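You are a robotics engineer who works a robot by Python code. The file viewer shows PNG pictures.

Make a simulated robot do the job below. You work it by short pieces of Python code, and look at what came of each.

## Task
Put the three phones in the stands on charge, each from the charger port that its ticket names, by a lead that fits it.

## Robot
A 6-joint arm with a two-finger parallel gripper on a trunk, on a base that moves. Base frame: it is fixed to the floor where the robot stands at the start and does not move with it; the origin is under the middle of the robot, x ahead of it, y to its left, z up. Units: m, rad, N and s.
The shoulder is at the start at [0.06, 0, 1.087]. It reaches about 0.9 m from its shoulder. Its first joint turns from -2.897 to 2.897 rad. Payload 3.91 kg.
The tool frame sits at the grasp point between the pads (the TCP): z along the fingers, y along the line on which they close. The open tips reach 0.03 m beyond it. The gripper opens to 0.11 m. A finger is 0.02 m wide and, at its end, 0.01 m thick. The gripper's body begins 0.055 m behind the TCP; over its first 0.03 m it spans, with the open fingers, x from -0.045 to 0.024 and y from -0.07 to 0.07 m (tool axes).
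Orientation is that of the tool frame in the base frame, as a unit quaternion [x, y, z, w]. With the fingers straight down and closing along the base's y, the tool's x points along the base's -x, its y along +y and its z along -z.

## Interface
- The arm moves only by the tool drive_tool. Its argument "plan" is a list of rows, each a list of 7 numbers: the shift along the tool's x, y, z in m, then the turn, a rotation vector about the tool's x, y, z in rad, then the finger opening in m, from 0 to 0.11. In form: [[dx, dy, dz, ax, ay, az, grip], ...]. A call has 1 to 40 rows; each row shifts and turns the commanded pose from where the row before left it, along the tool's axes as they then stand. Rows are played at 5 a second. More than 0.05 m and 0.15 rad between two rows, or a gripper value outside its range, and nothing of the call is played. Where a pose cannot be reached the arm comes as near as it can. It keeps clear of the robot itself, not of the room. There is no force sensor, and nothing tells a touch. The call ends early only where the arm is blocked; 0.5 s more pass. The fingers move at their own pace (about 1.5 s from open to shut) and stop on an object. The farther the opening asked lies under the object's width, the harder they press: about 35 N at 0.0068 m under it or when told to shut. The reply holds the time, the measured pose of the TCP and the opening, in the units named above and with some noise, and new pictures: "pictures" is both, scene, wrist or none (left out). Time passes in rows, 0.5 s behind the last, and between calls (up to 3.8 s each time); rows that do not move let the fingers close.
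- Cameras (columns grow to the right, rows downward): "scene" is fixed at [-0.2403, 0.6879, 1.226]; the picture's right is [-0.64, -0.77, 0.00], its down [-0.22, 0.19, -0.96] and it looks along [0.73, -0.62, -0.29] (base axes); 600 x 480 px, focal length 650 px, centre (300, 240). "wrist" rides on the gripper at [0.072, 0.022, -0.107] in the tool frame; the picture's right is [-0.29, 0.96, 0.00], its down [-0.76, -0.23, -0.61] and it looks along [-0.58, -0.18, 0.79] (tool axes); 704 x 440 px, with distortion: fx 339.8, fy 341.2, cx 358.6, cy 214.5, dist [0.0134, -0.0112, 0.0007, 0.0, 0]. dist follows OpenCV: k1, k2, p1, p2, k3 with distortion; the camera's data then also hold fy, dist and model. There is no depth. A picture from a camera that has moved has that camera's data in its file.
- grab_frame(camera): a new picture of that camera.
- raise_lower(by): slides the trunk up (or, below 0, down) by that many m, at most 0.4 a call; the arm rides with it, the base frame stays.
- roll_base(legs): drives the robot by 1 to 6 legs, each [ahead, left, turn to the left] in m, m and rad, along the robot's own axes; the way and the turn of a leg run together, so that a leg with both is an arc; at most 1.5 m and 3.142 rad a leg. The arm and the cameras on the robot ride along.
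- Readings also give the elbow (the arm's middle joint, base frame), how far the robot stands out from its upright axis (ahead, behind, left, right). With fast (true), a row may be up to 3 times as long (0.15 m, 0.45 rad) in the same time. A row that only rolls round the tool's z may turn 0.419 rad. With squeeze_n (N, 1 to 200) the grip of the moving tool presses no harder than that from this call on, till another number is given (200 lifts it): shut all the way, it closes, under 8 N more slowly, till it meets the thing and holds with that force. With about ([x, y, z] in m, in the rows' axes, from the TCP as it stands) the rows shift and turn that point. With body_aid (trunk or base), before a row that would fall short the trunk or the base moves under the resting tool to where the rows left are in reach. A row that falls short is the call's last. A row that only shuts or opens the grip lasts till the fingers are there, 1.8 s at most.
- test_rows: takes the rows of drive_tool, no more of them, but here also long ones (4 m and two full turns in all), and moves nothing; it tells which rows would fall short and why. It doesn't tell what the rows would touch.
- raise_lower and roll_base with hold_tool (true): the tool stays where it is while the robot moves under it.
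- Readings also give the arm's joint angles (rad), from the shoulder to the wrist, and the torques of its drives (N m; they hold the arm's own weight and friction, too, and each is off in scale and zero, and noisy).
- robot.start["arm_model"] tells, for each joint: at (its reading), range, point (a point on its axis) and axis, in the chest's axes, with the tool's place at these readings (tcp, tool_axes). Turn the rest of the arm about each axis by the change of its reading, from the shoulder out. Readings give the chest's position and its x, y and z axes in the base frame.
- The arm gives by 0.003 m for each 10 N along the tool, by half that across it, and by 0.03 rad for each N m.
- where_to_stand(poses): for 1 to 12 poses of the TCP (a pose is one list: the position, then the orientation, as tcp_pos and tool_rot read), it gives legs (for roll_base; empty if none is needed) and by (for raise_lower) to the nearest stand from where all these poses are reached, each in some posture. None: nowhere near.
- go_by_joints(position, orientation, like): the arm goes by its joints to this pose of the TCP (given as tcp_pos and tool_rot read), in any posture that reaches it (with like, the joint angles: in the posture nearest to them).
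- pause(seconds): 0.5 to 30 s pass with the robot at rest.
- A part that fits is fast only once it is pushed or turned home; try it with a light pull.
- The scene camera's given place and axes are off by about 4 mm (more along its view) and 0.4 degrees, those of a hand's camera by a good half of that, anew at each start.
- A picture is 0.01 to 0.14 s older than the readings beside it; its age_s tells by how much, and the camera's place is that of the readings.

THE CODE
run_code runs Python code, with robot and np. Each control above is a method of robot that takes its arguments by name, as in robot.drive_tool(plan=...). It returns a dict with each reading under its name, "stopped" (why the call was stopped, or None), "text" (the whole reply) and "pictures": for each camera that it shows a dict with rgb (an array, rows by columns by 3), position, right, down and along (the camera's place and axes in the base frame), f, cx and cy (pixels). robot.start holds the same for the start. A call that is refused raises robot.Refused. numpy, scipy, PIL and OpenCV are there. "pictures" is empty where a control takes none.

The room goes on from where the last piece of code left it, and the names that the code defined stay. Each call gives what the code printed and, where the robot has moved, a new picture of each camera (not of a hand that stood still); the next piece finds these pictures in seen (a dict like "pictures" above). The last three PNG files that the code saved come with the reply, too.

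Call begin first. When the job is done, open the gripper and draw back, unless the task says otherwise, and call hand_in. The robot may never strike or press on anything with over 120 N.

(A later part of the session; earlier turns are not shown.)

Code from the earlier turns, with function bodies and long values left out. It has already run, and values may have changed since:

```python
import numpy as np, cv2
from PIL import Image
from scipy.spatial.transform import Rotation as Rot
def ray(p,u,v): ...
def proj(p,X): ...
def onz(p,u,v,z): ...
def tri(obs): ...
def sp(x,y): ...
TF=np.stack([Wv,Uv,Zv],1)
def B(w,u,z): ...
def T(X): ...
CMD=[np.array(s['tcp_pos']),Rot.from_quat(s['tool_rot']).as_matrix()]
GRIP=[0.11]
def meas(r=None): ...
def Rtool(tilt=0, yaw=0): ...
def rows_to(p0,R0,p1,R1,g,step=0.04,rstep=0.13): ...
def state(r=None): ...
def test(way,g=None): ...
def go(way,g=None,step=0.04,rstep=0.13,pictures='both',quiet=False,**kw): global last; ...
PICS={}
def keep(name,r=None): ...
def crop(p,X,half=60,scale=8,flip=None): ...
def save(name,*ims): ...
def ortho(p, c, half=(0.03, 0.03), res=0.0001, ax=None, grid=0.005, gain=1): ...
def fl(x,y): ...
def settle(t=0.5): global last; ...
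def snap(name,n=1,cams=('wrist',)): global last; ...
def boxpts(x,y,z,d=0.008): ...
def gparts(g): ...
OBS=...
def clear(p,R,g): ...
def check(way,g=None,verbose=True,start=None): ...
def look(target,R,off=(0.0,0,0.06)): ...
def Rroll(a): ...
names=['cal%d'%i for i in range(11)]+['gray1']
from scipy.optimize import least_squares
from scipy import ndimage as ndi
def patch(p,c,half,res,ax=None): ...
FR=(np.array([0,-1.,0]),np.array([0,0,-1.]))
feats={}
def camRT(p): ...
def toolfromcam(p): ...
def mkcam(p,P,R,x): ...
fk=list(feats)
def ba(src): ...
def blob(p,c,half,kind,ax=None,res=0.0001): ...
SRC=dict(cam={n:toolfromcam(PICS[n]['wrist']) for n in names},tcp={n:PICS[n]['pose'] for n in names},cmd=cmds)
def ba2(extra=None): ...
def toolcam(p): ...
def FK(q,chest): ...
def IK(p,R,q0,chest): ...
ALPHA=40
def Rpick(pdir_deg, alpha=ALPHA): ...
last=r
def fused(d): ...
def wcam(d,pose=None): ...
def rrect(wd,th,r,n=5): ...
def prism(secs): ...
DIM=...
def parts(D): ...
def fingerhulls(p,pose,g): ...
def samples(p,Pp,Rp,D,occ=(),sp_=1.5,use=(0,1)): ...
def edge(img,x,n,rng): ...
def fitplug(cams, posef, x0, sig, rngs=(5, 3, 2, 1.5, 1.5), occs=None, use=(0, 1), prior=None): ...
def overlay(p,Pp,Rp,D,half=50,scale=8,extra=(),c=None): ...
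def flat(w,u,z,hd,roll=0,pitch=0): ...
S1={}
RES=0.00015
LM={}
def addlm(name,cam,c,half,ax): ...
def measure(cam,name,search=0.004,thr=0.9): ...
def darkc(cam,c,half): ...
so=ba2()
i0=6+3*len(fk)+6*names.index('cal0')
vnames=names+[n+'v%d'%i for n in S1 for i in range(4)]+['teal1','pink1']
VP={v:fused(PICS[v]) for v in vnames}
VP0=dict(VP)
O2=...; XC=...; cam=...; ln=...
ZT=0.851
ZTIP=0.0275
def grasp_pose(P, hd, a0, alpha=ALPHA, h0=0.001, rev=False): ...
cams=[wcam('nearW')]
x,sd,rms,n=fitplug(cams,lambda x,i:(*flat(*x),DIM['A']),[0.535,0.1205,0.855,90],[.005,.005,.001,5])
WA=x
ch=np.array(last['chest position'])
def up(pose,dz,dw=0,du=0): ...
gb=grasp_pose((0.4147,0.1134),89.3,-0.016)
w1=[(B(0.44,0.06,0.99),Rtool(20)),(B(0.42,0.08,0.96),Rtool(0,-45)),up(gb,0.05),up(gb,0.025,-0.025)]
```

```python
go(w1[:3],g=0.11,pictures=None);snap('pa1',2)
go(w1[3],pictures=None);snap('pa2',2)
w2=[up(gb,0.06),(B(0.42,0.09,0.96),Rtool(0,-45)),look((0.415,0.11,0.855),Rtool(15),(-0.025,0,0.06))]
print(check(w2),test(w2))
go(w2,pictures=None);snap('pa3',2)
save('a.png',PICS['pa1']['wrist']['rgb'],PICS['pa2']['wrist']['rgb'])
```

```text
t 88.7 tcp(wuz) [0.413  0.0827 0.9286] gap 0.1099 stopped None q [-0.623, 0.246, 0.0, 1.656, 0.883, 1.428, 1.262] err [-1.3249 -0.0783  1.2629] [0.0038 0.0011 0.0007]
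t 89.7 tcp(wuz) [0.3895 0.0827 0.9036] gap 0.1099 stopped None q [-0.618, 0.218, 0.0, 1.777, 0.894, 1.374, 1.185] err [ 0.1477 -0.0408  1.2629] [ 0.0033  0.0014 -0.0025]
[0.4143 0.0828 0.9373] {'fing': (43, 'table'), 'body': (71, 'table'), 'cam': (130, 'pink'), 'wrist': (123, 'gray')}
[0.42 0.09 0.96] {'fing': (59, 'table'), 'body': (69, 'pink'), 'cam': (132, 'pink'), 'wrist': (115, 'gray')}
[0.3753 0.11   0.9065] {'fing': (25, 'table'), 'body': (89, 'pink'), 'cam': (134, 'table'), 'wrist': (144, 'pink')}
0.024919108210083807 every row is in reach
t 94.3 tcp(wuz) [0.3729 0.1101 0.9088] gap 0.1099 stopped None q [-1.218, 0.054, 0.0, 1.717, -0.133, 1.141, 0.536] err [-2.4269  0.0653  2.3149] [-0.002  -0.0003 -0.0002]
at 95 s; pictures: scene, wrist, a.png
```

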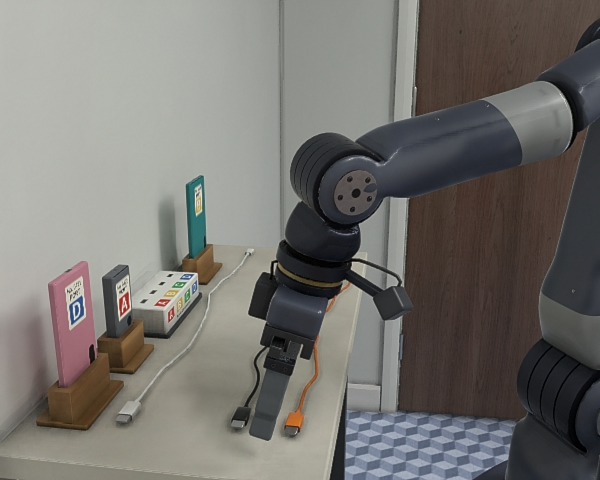

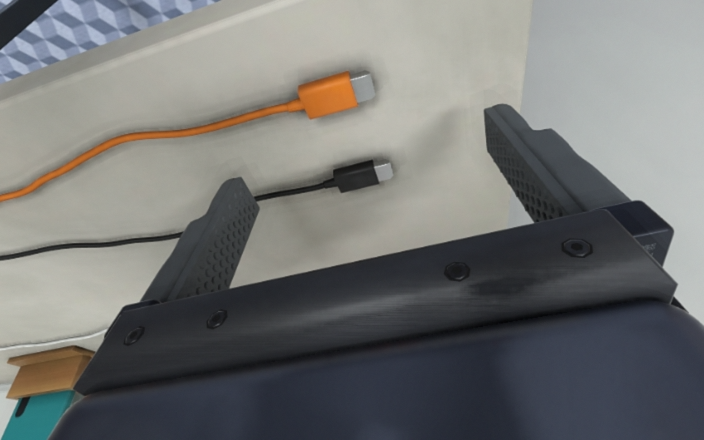

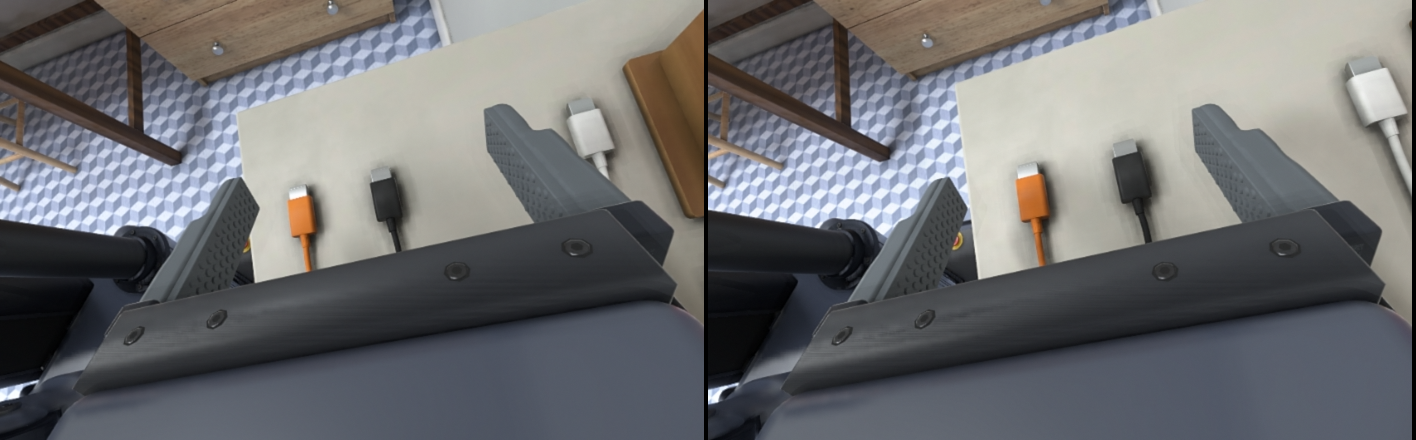

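```python
gw=grasp_pose(WA[:2],90,-0.008,40,rev=True)
w3=[(B(0.40,0.11,0.95),Rtool(0,45)),up(gw,0.04,-0.11),up(gw,0.035,-0.05)]
print(check(w3),test(w3))
go(w3[:2],pictures=None);snap('pa4',2)
go(w3[2],g=0.09,pictures=None);snap('pa5',2)
vs=['nearBO','nearBO2','pa1','pa2','pa3','pa4','pa5','nearW']
pl=dict(b=['nearBO','nearBO2','pa1','pa2','pa3','pa4'],o=['nearBO','nearBO2','pa1','pa2','pa3'],w=['nearW','pa1','pa2','pa5'])
items=[(k,v) for k in pl for v in pl[k]];cams=[wcam(v) for k,v in items]
occs=[fingerhulls(wcam(v),fused(PICS[v]),PICS[v].get('gap',0.11)) for k,v in items]
ks=['L','W','H','r','tl','tw','th','ch']
def pf(x,i):
    k,v=items[i];j='bow'.index(k);D=dict(DIM['A']);D.update(zip(ks,x[10:18]))
    P,R=flat(x[3*j],x[3*j+1],x[9],x[3*j+2]);m=vs.index(v);return P+x[18+3*m:21+3*m],R,D
x0=[0.4147,0.1134,89.3,0.3603,0.1161,88.3,0.5347,0.1199,88.3,0.855]+[DIM['A'][k] for k in ks]+[0]*(3*len(vs))
x,sd,rms,n=fitplug(cams,pf,x0,[.003,.003,3]*3+[.003]+[1]*8+[.0005]*(3*len(vs)),occs=occs,rngs=(4,2,1.5,1.5));print(x[:18],sd[:18],rms,n);XA=x.copy()
ims=[overlay(c,*pf(x,i),half=42,scale=4) for i,c in enumerate(cams)]
Image.fromarray(np.concatenate([np.concatenate(ims[i*5:i*5+5],1) for i in range(3)],0)).save('a.png')
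```

```text
[0.4  0.11 0.95] {'fing': (30, 'table'), 'body': (96, 'pink'), 'cam': (141, 'table'), 'wrist': (147, 'pink')}
[0.4247 0.1265 0.9173] {'fing': (40, 'table'), 'body': (68, 'table'), 'cam': (163, 'pink'), 'wrist': (120, 'pink')}
[0.4847 0.1265 0.9123] {'fing': (20, 'pinkS'), 'body': (33, 'pink'), 'cam': (104, 'pink'), 'wrist': (94, 'wall')}
0.01978040882688403 every row is in reach
t 98.4 tcp(wuz) [0.4233 0.1268 0.9209] gap 0.1099 stopped None q [-1.429, 0.583, 0.0, 1.218, -0.665, 1.911, -0.908] err [-1.4317  0.2527  3.5629] [ 0.0038 -0.0027 -0.0048]
t 99.7 tcp(wuz) [0.4803 0.1267 0.9144] gap 0.09 stopped None q [-1.36, 0.712, 0.0, 1.03, -0.709, 1.916, -1.002] err [-4.3864  0.1861  2.0629] [ 0.0014 -0.0023 -0.0039]
[ 0.4151  0.1123 89.264   0.3603  0.1151 88.5229  0.5333  0.1203 89.2897  0.8549 23.9389 15.6304  7.3359  1.8131  8.8819 12.1427  5.2845  1.1333] [0.0002 0.0002 0.0731 0.0002 0.0002 0.0627 0.0004 0.0002 0.0882 0.0005 0.0672 0.0498 0.1739 0.1426 0.0372 0.0637 0.1144 0.0359] 0.1669656448582479 1351
at 100 s; pictures: scene, wrist, a.png
```

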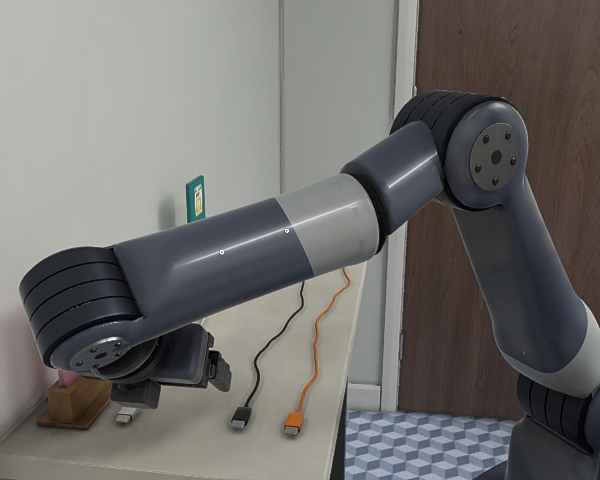

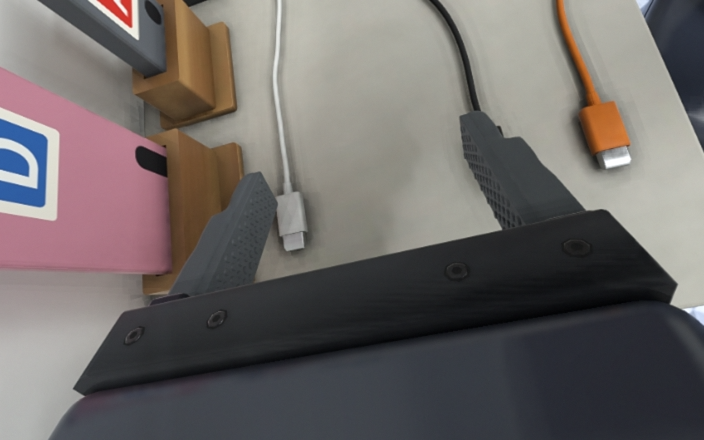

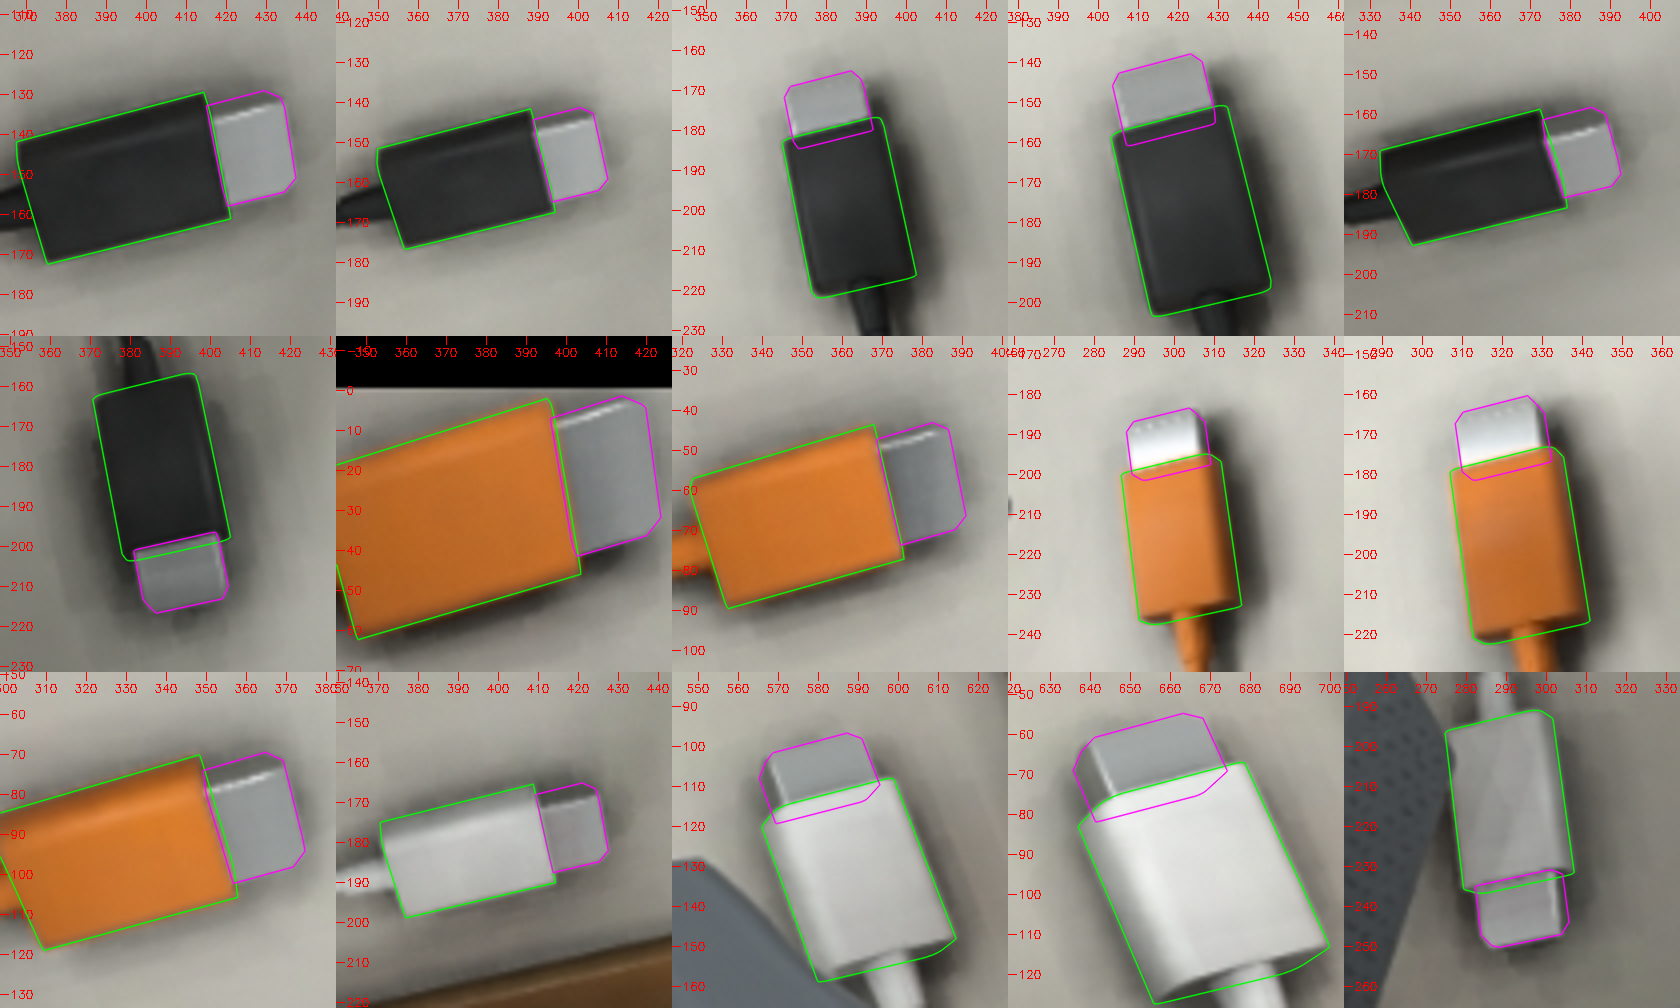

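```python
DIM['A'].update(L=24,W=15.7,H=7.6,r=1.85,tl=8.9,tw=12.1,th=4.9,ch=1.1)
OFF=[np.zeros(3)]
def locate(d,search=0.003,verbose=False):
    # tool pose from landmarks + readings
    if isinstance(d,str): d=PICS[d]
    P0,R0=fused(d);pose=(P0,R0);n=0;rms=0
    for it in range(2):
        cam=wcam(d,pose);ob=[]
        for l in LM:
            m=measure(cam,l,search if it==0 else 0.0015,0.9 if l.endswith('_s') else 0.95)
            if m: ob.append((B(*LM[l]['c']),m[0],l))
        if len(ob)<2: return pose,0,0
        X=np.array([o[0] for o in ob]);U=np.array([o[1] for o in ob])
        def res(y):
            r=((proj(wcam(d,(P0+y[:3]*0.0005,R0@Rot.from_rotvec(y[3:]*0.001).as_matrix())),X)-U)/0.07).ravel()
            return np.concatenate([np.sign(r)*np.sqrt(4*np.log1p(r*r/4)),y])
        so=least_squares(lambda y:np.concatenate([((proj(wcam(d,(P0+y[:3]*0.0005,R0@Rot.from_rotvec(y[3:]*0.001).as_matrix())),X)-U)/0.2).ravel(),y]),np.zeros(6))
        so=least_squares(res,so.x);y=so.x;pose=(P0+y[:3]*0.0005,R0@Rot.from_rotvec(y[3:]*0.001).as_matrix());n=len(ob);rms=np.sqrt(np.mean(so.fun[:-6]**2))*0.07
    if verbose: print('  locate',n,'rms %.3f'%rms,'corr mm',T(pose[0]-P0)*1000)
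    return pose,n,rms
def now(name='tmp',n=1,cams=('wrist',),verbose=False):
    d=snap(name,n,cams);d['true'],d['nlm'],_=locate(d,verbose=verbose);d['cam']=wcam(d,d['true']);d['cmd']=(CMD[0].copy(),CMD[1].copy());return d
def servo(pose,tol=0.0005,it=3,g=None,name='tmp',**kw):
    p,R=pose
    go((p+OFF[0],R),g=g,pictures=None,quiet=True,**kw)
    for i in range(it):
        d=now(name);e=p-d['true'][0]
        print('  servo err mm',T(e)*1000,'rot',Rot.from_matrix(d['true'][1].T@R).as_rotvec(),'lm',d['nlm'])
        if np.abs(T(e)).max()<tol or i==it-1: break
        go((CMD[0]+e,R),pictures=None,quiet=True)
    OFF[0]=CMD[0]-d['true'][0]
    return d
def grip(g,**kw):
    global last
    GRIP[0]=g;last=robot.drive_tool(plan=[[0,0,0,0,0,0,float(g)]],**kw);state()
gw=grasp_pose((0.5333,0.1203),89.3,-0.008,40,rev=True)
grip(0.028)
print(check([up(gw,0.02,0,0.012),up(gw,0.008,0,0.003),gw]))
go(up(gw,0.025,-0.02,0.015),pictures=None)
d=servo(up(gw,0.012,0,0.006),name='wh1')
def fit1(d,kind,x0,sig=(.004,.004,.0005,6),use=(0,1)):
    cam=d['cam'];occ=fingerhulls(cam,d['true'],d['gap'])
    x,sd,rms,n=fitplug([cam],lambda x,i:(*flat(*x),DIM[kind]),x0,sig,occs=[occ],use=use);print('plug',x,'sd',sd,'rms %.2f'%rms,n)
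    return x,overlay(cam,*flat(*x),DIM[kind],half=60,scale=6,extra=occ)
x,im=fit1(d,'A',[0.5333,0.1203,0.8549,89.3]);save('a.png',im)
```

```text
t 101.3 tcp(wuz) [0.4799 0.127  0.9148] gap 0.028 stopped None q [-1.361, 0.71, 0.0, 1.031, -0.71, 1.916, -1.004] err [-4.8281  0.441   2.4629] [-0.0003 -0.0016 -0.0047]
[0.5334 0.1389 0.8973] {'fing': (11, 'pinkS'), 'body': (21, 'wall'), 'cam': (59, 'pink'), 'wrist': (43, 'wall')}
[0.5334 0.1299 0.8853] {'fing': (4, 'pinkB'), 'body': (20, 'pink'), 'cam': (53, 'pink'), 'wrist': (43, 'wall')}
[0.5334 0.1269 0.8773] {'fing': (0, 'table'), 'body': (17, 'pink'), 'cam': (52, 'pink'), 'wrist': (43, 'wall')}
0.0003930309757835815
t 102.0 tcp(wuz) [0.5096 0.144  0.905 ] gap 0.028 stopped None q [-1.349, 0.819, 0.0, 0.873, -0.721, 1.958, -1.035] err [-3.7965  2.0506  2.6629] [-0.003  -0.0024 -0.0034]
  servo err mm [ 4.4685 -0.2599 -4.0946] rot [-0.0006  0.0011  0.0042] lm 2
  servo err mm [-2.0306  0.2209  1.0076] rot [-0.      0.0022  0.0049] lm 0
  servo err mm [-1.0769 -0.8668  0.3195] rot [-0.0002  0.0016  0.0041] lm 0
plug [ 0.5348  0.1218  0.8558 89.2735] sd [0.0001 0.0001 0.0003 0.1483] rms 0.23 88
at 105 s; pictures: scene, wrist, a.png
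```

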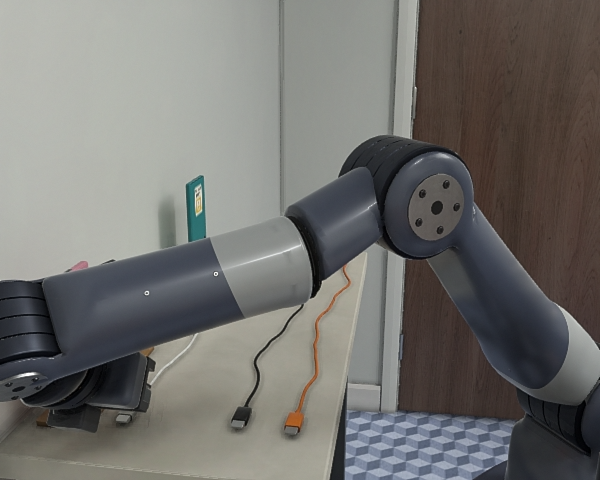

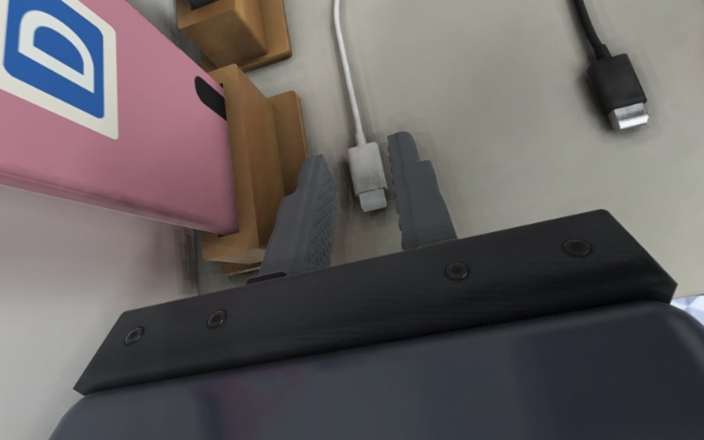

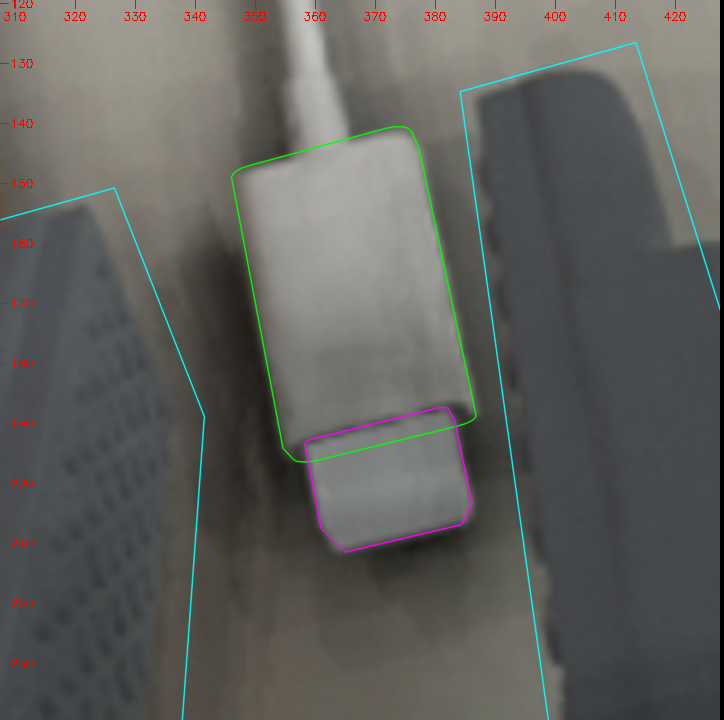

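```python
gw=grasp_pose((0.5338,0.1215),89.3,-0.008,40,h0=0.0015,rev=True)
d=servo(gw,it=2,tol=0.0009,name='wh2',step=0.006)
x,im1=fit1(d,'A',x)
grip(0.0);d=now('wh3');print(d['gap'],d['tq'])
x,im2=fit1(d,'A',x);save('a.png',im1,im2)
```

```text
servo err mm [ 1.3577 -0.3749 -0.4989] rot [-0.0003  0.001   0.0043] lm 0
  servo err mm [-0.686   0.1239  0.7151] rot [-0.0002  0.0014  0.0042] lm 0
plug [ 0.5342  0.1224  0.8564 89.2449] sd [0.     0.0001 0.0003 0.1202] rms 0.24 103
t 108.3 tcp(wuz) [0.535  0.1298 0.876 ] gap 0.0152 stopped None q [-1.304, 0.876, 0.0, 0.857, -0.731, 1.894, -1.04] err [-1.5783  2.904   1.4294] [-0.0015 -0.0004 -0.0047]
0.0152 [-0.79, -19.98, 1.75, -6.59, -0.23, 0.69, -0.01]
plug [ 0.535   0.123   0.8556 88.5316] sd [0.0001 0.0001 0.0003 1.109 ] rms 0.19 20
at 109 s; pictures: scene, wrist, a.png
```

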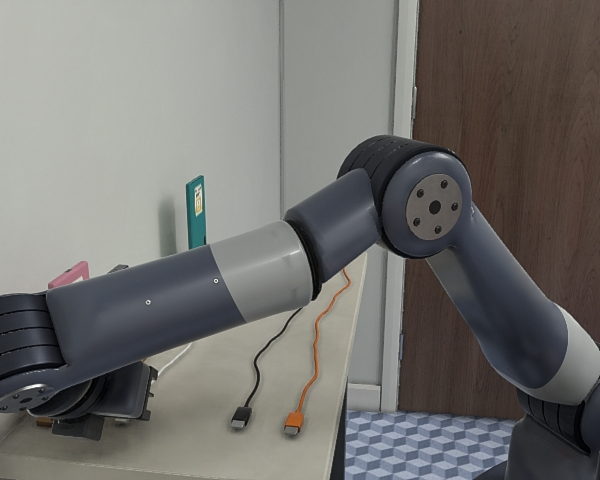

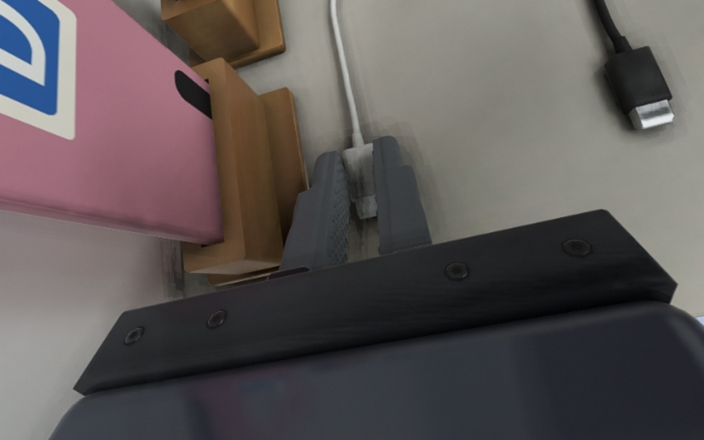

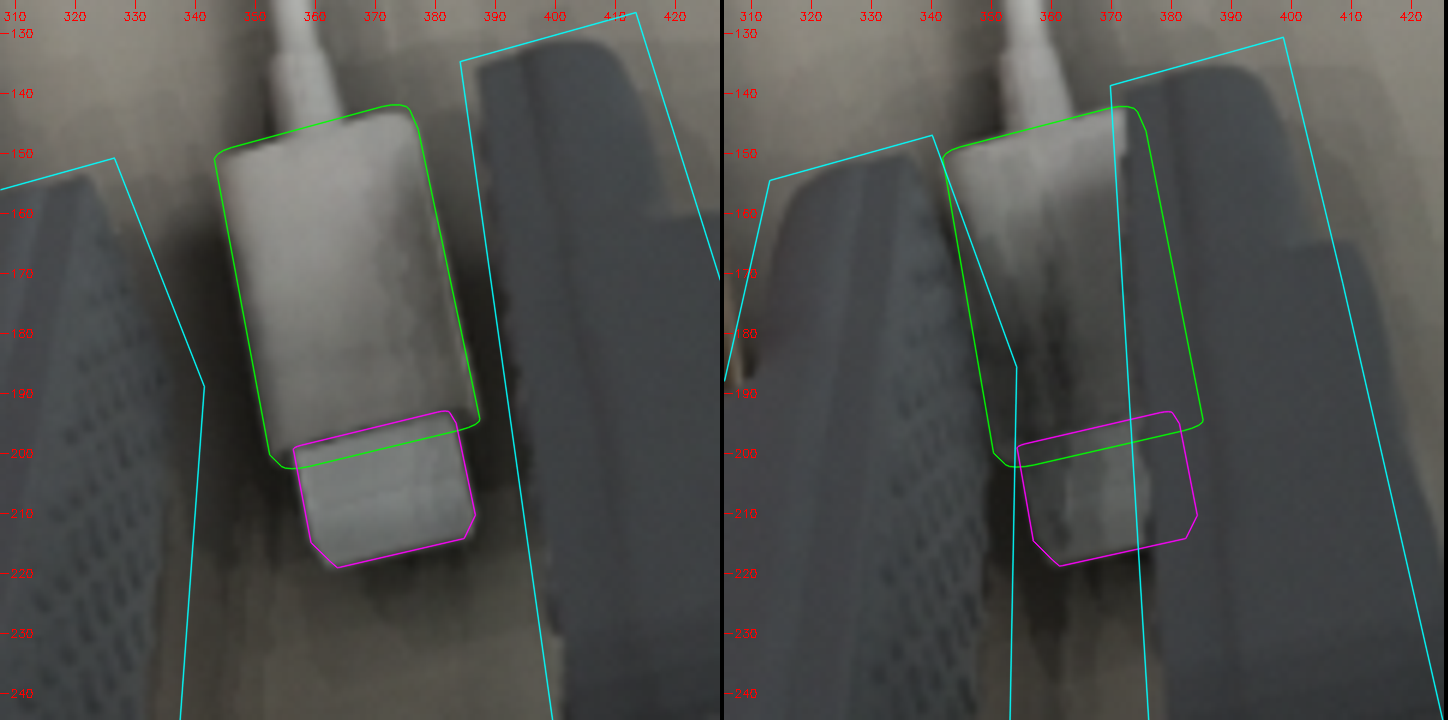

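```python
c0=(CMD[0].copy(),CMD[1].copy())
go([up(c0,0.008,-0.004,0.002),up(c0,0.008,-0.062,-0.008),up(c0,0.0,-0.062,-0.008)],step=0.012,pictures=None)
d=now('wh4');print(T(d['true'][0]),T(PICS['wh3']['true'][0]))
grip(0.03)
c1=(CMD[0].copy(),CMD[1].copy())
go([up(c1,0.02,0,0.005),up(c1,0.05,-0.02,0.0)],step=0.02,pictures=None);d=now('wh5')
x,im=fit1(d,'A',[0.473,0.113,0.855,89.3]);save('a.png',im)
```

```text
t 110.6 tcp(wuz) [0.4718 0.119  0.8772] gap 0.0152 stopped None q [-1.356, 0.719, 0.0, 1.134, -0.684, 1.838, -0.922] err [-2.7974  0.1551  2.6294] [ 0.002   0.0001 -0.006 ]
[0.4712 0.1187 0.8777] [0.5343 0.1291 0.877 ]
t 111.6 tcp(wuz) [0.4721 0.1192 0.8772] gap 0.0298 stopped None q [-1.356, 0.717, 0.0, 1.136, -0.686, 1.836, -0.918] err [-2.4583  0.3896  2.6294] [ 0.0001  0.0002 -0.0019]
t 112.8 tcp(wuz) [0.4507 0.1197 0.9249] gap 0.0298 stopped None q [-1.379, 0.628, 0.0, 1.126, -0.695, 1.925, -0.967] err [-3.887   0.8462  0.3294] [ 0.0018 -0.0006 -0.0012]
plug [ 0.4708  0.112   0.8547 94.0524] sd [0.0001 0.0001 0.0005 0.2417] rms 0.15 50
at 113 s; pictures: scene, wrist, a.png
```

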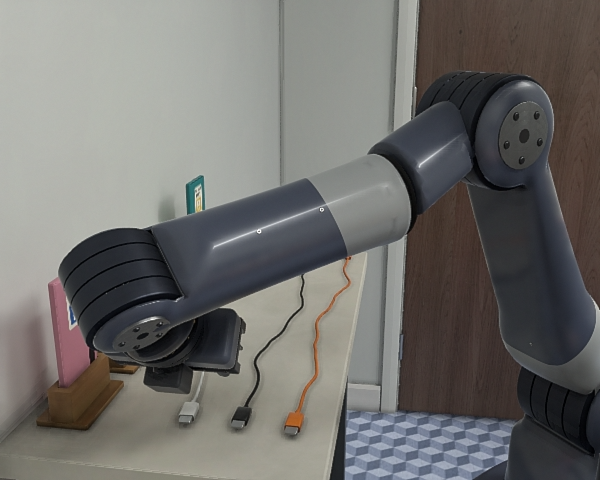

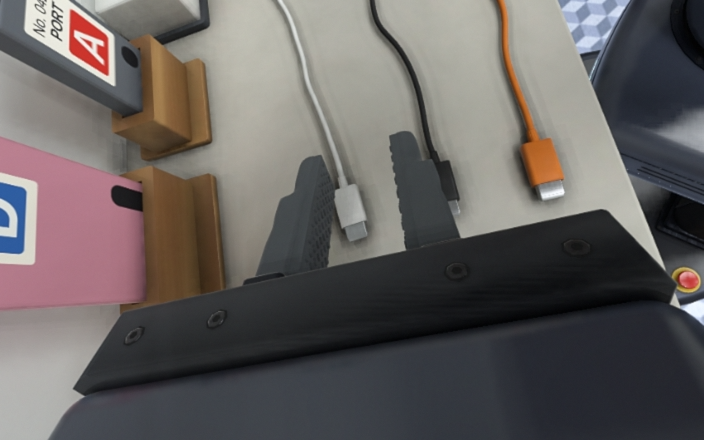

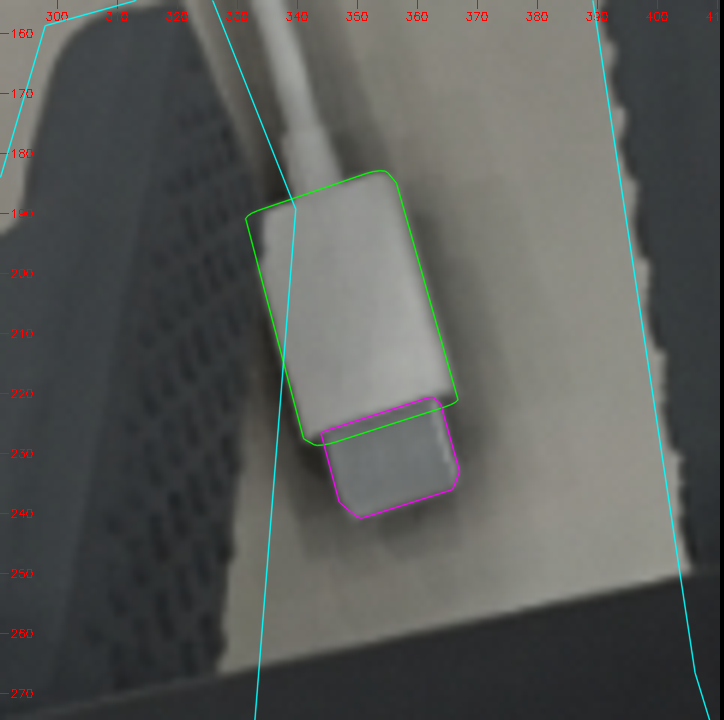

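```python
gC=grasp_pose((0.40,-0.455),-90,-0.015)
w4=[(B(0.43,0.05,0.97),Rpick(-90,60)),(B(0.42,-0.25,0.96),Rpick(-90,50)),up(gC,0.03,-0.015)]
print(check(w4,g=0.11),test(w4))
go(w4,g=0.11,pictures=None);now('pc1',2)
w5=[up(gC,0.035,0.075)];print(check(w5));go(w5,pictures=None);now('pc2',2)
w6=[(B(0.44,-0.44,0.95),Rtool(0,45)),look((0.44,-0.445,0.855),Rtool(20),(-0.025,0,0.07))];print(check(w6),test(w6));go(w6,pictures=None);now('pc3',2)
save('a.png',PICS['pc1']['wrist']['rgb'],PICS['pc2']['wrist']['rgb'])
```

```text
[0.43 0.05 0.97] {'fing': (56, 'table'), 'body': (59, 'pink'), 'cam': (140, 'pink'), 'wrist': (112, 'pink')}
[ 0.42 -0.25  0.96] {'fing': (79, 'charger'), 'body': (78, 'pink'), 'cam': (176, 'pink'), 'wrist': (119, 'pink')}
[ 0.385  -0.4254  0.9073] {'fing': (30, 'table'), 'body': (58, 'table'), 'cam': (164, 'table'), 'wrist': (115, 'table')}
0.030393030975783608 every row is in reach
t 117.4 tcp(wuz) [ 0.384  -0.4253  0.9081] gap 0.1096 stopped None q [-0.124, 0.372, 0.0, 1.56, -0.946, 0.888, -1.662] err [-1.0066  0.0301  0.7629] [ 0.0008 -0.0054 -0.0002]
[ 0.475  -0.4254  0.9123] {'fing': (31, 'table'), 'body': (29, 'teal'), 'cam': (110, 'teal'), 'wrist': (52, 'teal')}
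0.028999999999999804
t 119.7 tcp(wuz) [ 0.4723 -0.4237  0.9145] gap 0.1096 stopped None q [-0.23, 0.557, 0.0, 1.276, -0.901, 1.028, -1.686] err [-2.6789  1.6323  2.1629] [ 0.0015 -0.0051 -0.0018]
[ 0.44 -0.44  0.95] {'fing': (36, 'table'), 'body': (19, 'teal'), 'cam': (118, 'teal'), 'wrist': (42, 'teal')}
[ 0.3926 -0.445   0.9122] {'fing': (31, 'table'), 'body': (106, 'table'), 'cam': (127, 'table'), 'wrist': (133, 'wall')}
0.018669629962989532 every row is in reach
t 124.4 tcp(wuz) [ 0.3916 -0.4437  0.9126] gap 0.1096 stopped None q [0.253, 0.529, 0.0, 1.134, 0.302, 1.292, -1.031] err [-1.0084  1.3093  0.372 ] [-0.006  -0.001  -0.0025]
at 125 s; pictures: scene, wrist, a.png
```

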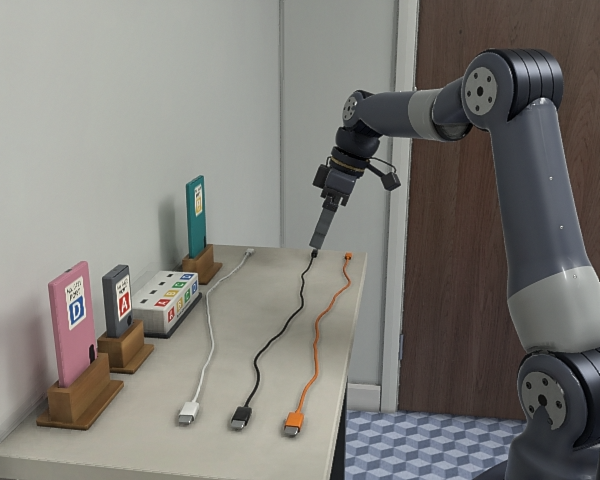

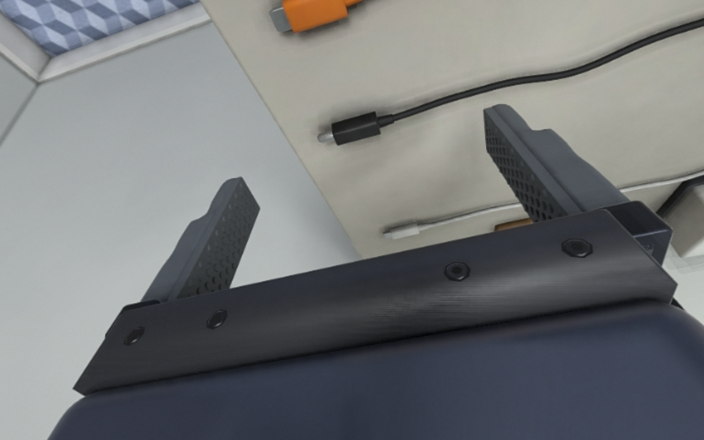

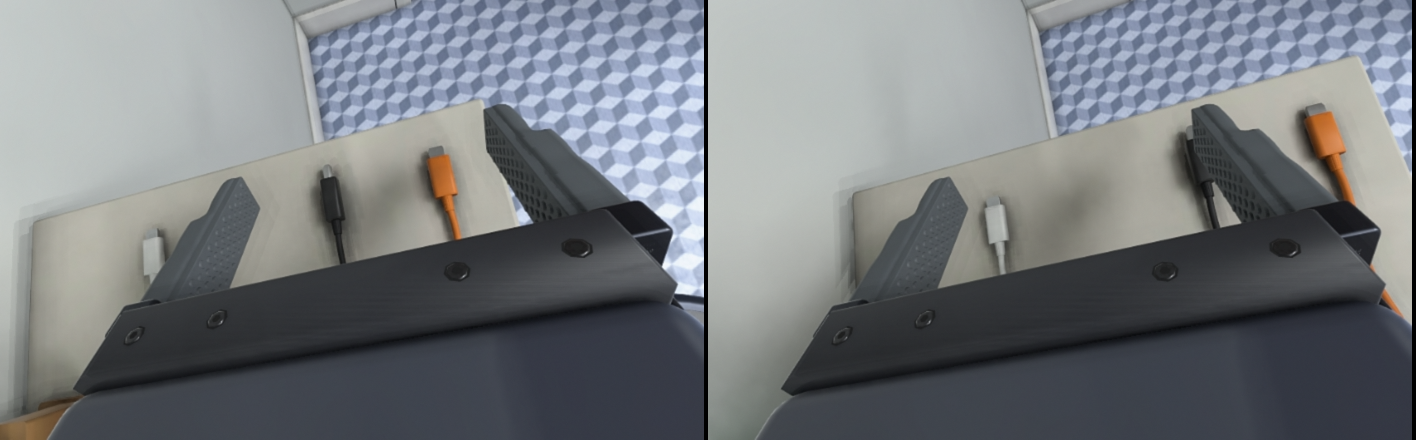

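```python
for v in('farBO','farW'): PICS[v]['gap']=0.11
vs=['farBO','farW','pc1','pc2','pc3']
pl=dict(b=['farBO','pc1','pc3'],o=['farBO','pc1','pc2','pc3'],w=['farW','pc2','pc1'])
items=[(k,v) for k in pl for v in pl[k]];cams=[wcam(v) for k,v in items]
occs=[fingerhulls(wcam(v),fused(PICS[v]),0.11) for k,v in items]
def pf(x,i):
    k,v=items[i];j='bow'.index(k);D=dict(DIM['R' if k=='b' else 'C']);D.update(zip(ks,x[10+8*j:18+8*j]))
    if k=='b': D['th']=D['tw'];D['tr']=D['tw']/2
    P,R=flat(x[3*j],x[3*j+1],x[9]+D['H']/2000,x[3*j+2]);m=vs.index(v);return P+x[34+3*m:37+3*m],R,D
x0=[0.409,-0.4585,-90,0.347,-0.455,-90,0.529,-0.449,-90,0.851]+[DIM['R'][k] for k in ks]+[DIM['C'][k] for k in ks]*2+[0]*(3*len(vs))
x,sd,rms,n=fitplug(cams,pf,x0,[.003,.003,3]*3+[.0007]+[1,1,1,.5,1,1,.5,.5]*3+[.0005]*(3*len(vs)),occs=occs,rngs=(5,3,2,1.5,1.5));print(x[:10],'\n',ks,'\n',x[10:34].reshape(3,8),'\n',sd[10:34].reshape(3,8),rms,n);XCp=x.copy()
ims=[overlay(c,*pf(x,i),half=42,scale=4) for i,c in enumerate(cams)]
Image.fromarray(np.concatenate([np.concatenate(ims[i*5:i*5+5],1) for i in range(2)],0)).save('a.png')
```

```text
[  0.409   -0.4574 -90.665    0.3471  -0.4546 -90.9913   0.5303  -0.4493 -89.7593   0.8503] 
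 ['L', 'W', 'H', 'r', 'tl', 'tw', 'th', 'ch'] 
 [[23.8963  9.5038  9.5792  1.8458  9.117   5.6886  5.5     1.1564]
 [21.9867 11.858   6.1205  1.9551  6.4398  8.3775  3.4667  0.7707]
 [22.1739 11.5921  6.3006  2.1357  6.6114  8.1253  2.6492  1.1626]] 
 [[0.138  0.1106 0.2839 0.2802 0.6069 0.1061 0.5    0.4015]
 [0.0943 0.0622 0.2719 0.2056 0.061  0.1023 0.2808 0.0857]
 [0.1948 0.1859 0.3915 0.3954 0.2536 0.2847 0.4427 0.2196]] 0.16436411347147725 735
at 125 s; pictures: a.png
```

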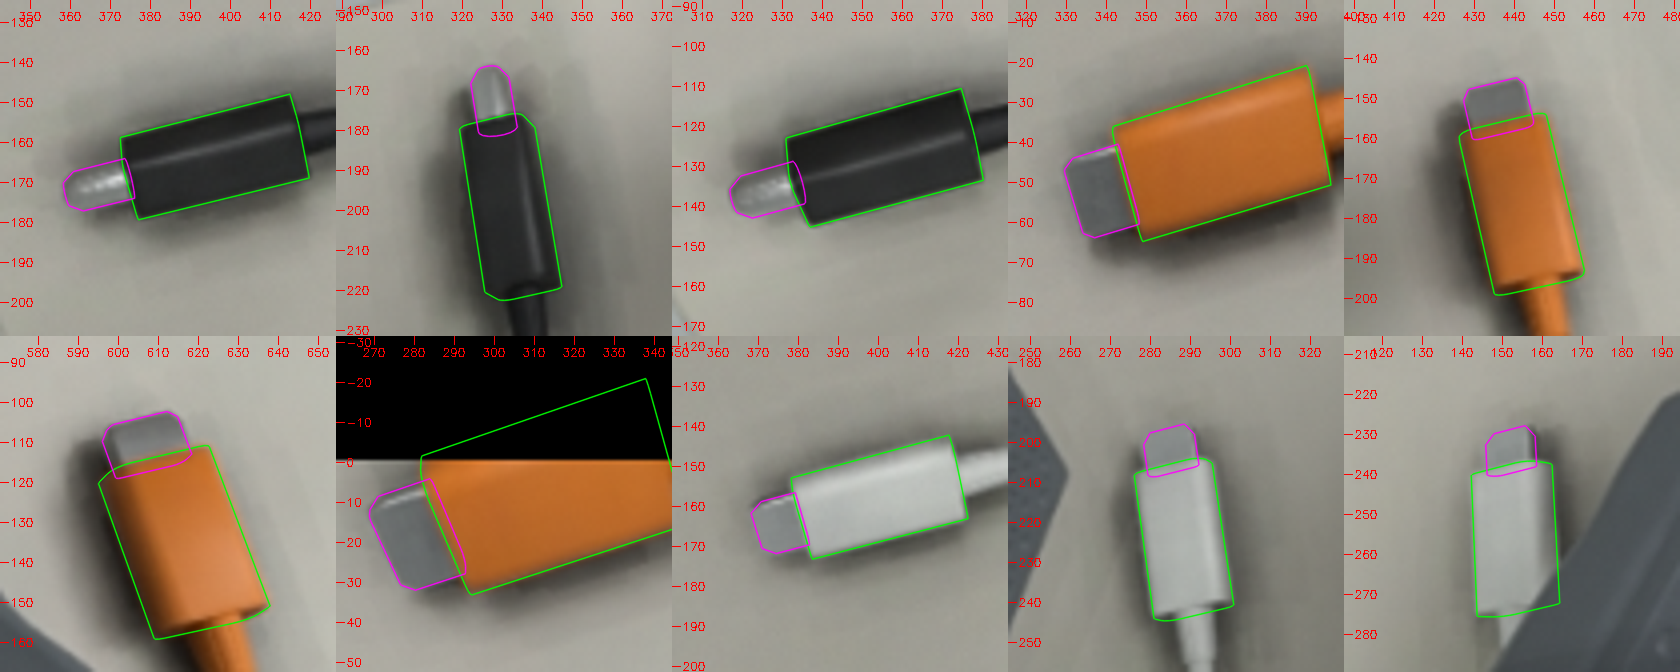

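```python
DIM['C'].update(L=22,W=11.8,H=6.3,r=2,tl=6.5,tw=8.3,th=2.7,tr=1.2,ch=0.8);DIM['R'].update(L=24,W=9.5,H=9.5,r=1.8,tl=9,tw=5.6,th=5.6,tr=2.8,ch=1.15)
ZT=0.8507
gc=grasp_pose((0.5303,-0.4493),-90,-0.02,85,h0=0.001)
w7=[(B(0.45,-0.45,0.94),Rtool(0,45)),up(gc,0.04,-0.05,-0.005),up(gc,0.012)]
grip(0.028)
print(check(w7+[gc]),test(w7+[gc]))
```

```text
t 126.3 tcp(wuz) [ 0.3909 -0.4439  0.9146] gap 0.0279 stopped None q [0.253, 0.529, 0.0, 1.133, 0.3, 1.297, -1.03] err [-1.7049  1.1226  2.372 ] [-0.0051  0.0036 -0.0001]
[ 0.45 -0.45  0.94] {'fing': (34, 'table'), 'body': (90, 'wall'), 'cam': (132, 'table'), 'wrist': (110, 'wall')}
[ 0.4803 -0.4419  0.92  ] {'fing': (39, 'table'), 'body': (33, 'teal'), 'cam': (154, 'wall'), 'wrist': (73, 'teal')}
[ 0.5303 -0.4369  0.892 ] {'fing': (11, 'table'), 'body': (16, 'teal'), 'cam': (104, 'wall'), 'wrist': (30, 'teal')}
[ 0.5303 -0.4369  0.88  ] {'fing': (-1, 'table'), 'body': (15, 'teal'), 'cam': (104, 'wall'), 'wrist': (22, 'teal')}
-0.0007904867452293018 every row is in reach
at 126 s; pictures: scene, wrist
```

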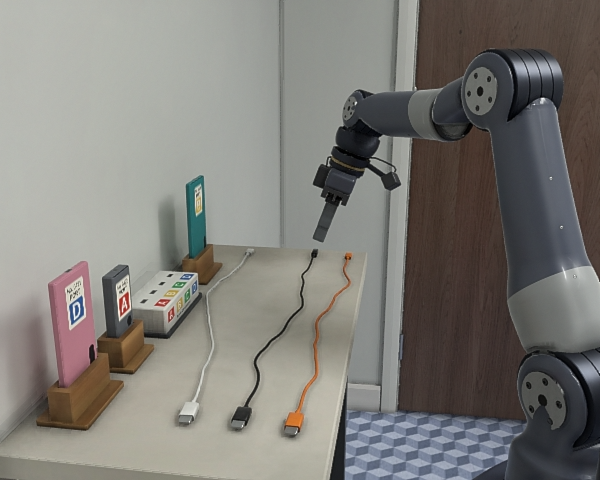

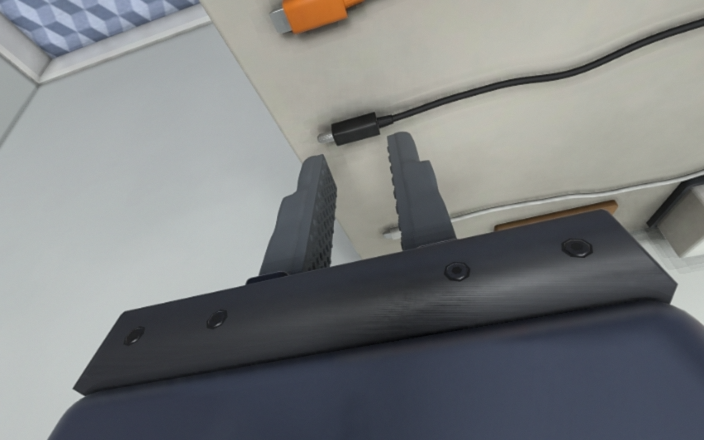

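```python
gc=grasp_pose((0.5303,-0.4493),-90,-0.021,90,h0=0.0018)
w7=[(B(0.45,-0.45,0.94),Rtool(0,45)),up(gc,0.04,-0.05,-0.005),up(gc,0.012)]
print(check(w7+[gc]),test(w7+[gc]))
go(w7[:2],pictures=None);OFF[0]=B(0.002,-0.001,-0.002)
d=servo(w7[2],it=2,name='wc1',step=0.02)
x,im=fit1(d,'C',[0.5303,-0.4493,0.8538,-90]);save('a.png',im)
```

```text
[ 0.45 -0.45  0.94] {'fing': (34, 'table'), 'body': (90, 'wall'), 'cam': (132, 'table'), 'wrist': (110, 'wall')}
[ 0.4803 -0.4433  0.92  ] {'fing': (40, 'table'), 'body': (41, 'teal'), 'cam': (154, 'wall'), 'wrist': (82, 'teal')}
[ 0.5303 -0.4383  0.892 ] {'fing': (12, 'table'), 'body': (26, 'wall'), 'cam': (104, 'wall'), 'wrist': (44, 'teal')}
[ 0.5303 -0.4383  0.88  ] {'fing': (0, 'table'), 'body': (26, 'wall'), 'cam': (104, 'wall'), 'wrist': (37, 'teal')}
0.0 every row is in reach
t 130.1 tcp(wuz) [ 0.4796 -0.4425  0.9211] gap 0.0279 stopped None q [0.03, 0.857, 0.0, 0.541, 0.007, 1.745, -2.321] err [-0.6693  0.7698  1.1   ] [-0.0015 -0.0081 -0.0024]
  servo err mm [ 0.1063 -1.1833  0.0866] rot [-0.0002  0.0076  0.0024] lm 0
  servo err mm [-0.1112  1.0475 -0.0258] rot [-0.      0.0084  0.0023] lm 0
plug [  0.5298  -0.4484   0.8545 -89.8096] sd [0.0001 0.0002 0.0004 0.2023] rms 0.22 73
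at 133 s; pictures: scene, wrist, a.png
```

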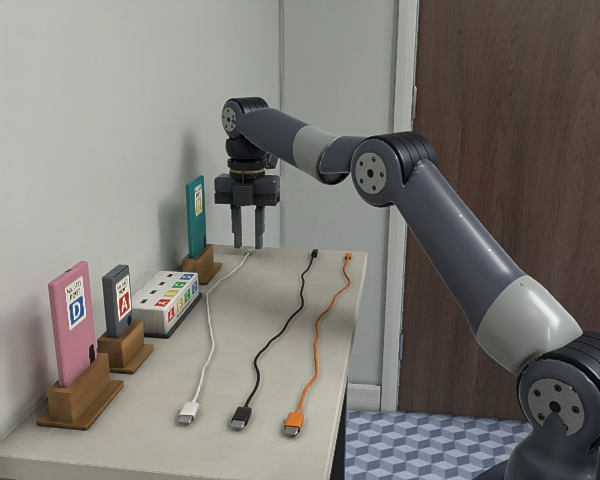

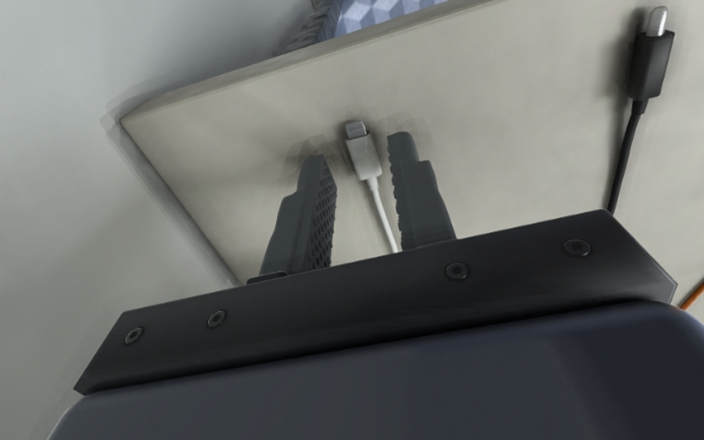

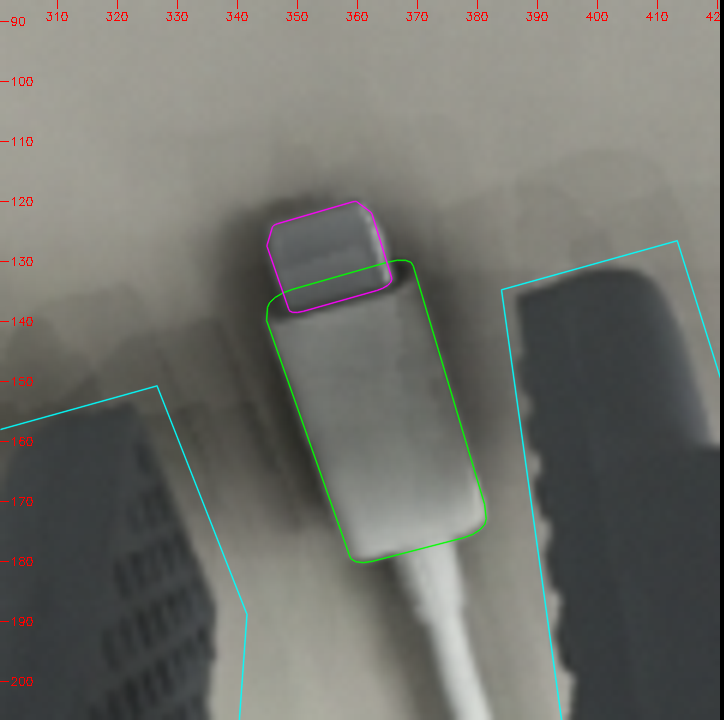

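```python
d=servo(gc,it=2,tol=0.0009,name='wc2',step=0.006)
grip(0.0);d=now('wc3');print(d['gap'],d['tq'])
if 0.009<d['gap']<0.013:
    c0=(CMD[0].copy(),CMD[1].copy())
    go([up(c0,0.008,-0.004),up(c0,0.008,-0.04,0.0),up(c0,0.008,-0.06,0.015),up(c0,0.0,-0.06,0.015)],step=0.012,pictures=None)
    d=now('wc4');print(T(d['true'][0]),T(PICS['wc3']['true'][0]))
    grip(0.03);c1=(CMD[0].copy(),CMD[1].copy())
    go([up(c1,0.03)],step=0.02,pictures=None);d=now('wc5')
    x,im=fit1(d,'C',[0.470,-0.434,0.8538,-90]);save('a.png',im)
```

```text
servo err mm [0.2681 1.0205 0.0543] rot [0.0005 0.0068 0.0026] lm 0
  servo err mm [-0.4282  0.2648 -0.2808] rot [0.0007 0.0045 0.0005] lm 0
t 136.0 tcp(wuz) [ 0.5317 -0.4365  0.8802] gap 0.0105 stopped None q [-0.033, 1.004, 0.0, 0.4, 0.002, 1.738, -2.258] err [-0.8891  1.9433  2.085 ] [ 0.0002 -0.0045 -0.0005]
0.0105 [-0.04, -21.62, 1.79, -7.06, -0.18, 0.46, 0.05]
t 138.6 tcp(wuz) [ 0.4724 -0.4239  0.8799] gap 0.0105 stopped None q [0.016, 0.789, 0.0, 0.784, 0.002, 1.571, -2.307] err [-0.1579 -0.5211  1.785 ] [-0.0025 -0.0055 -0.0005]
[ 0.4713 -0.4242  0.8801] [ 0.5316 -0.4366  0.8805]
t 139.9 tcp(wuz) [ 0.4701 -0.4243  0.8809] gap 0.0298 stopped None q [0.014, 0.785, 0.0, 0.789, 0.002, 1.569, -2.306] err [-2.4728 -0.8834  2.785 ] [-0.0025 -0.0055 -0.0005]
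t 140.7 tcp(wuz) [ 0.4723 -0.4236  0.91  ] gap 0.0297 stopped None q [0.016, 0.784, 0.0, 0.702, 0.002, 1.658, -2.307] err [-0.2513 -0.1729  1.885 ] [-0.0025 -0.0055 -0.0005]
plug [   0.4702   -0.4316    0.8542 -102.0641] sd [0.0001 0.0002 0.0004 0.2853] rms 0.24 65
at 141 s; pictures: scene, wrist, a.png
```

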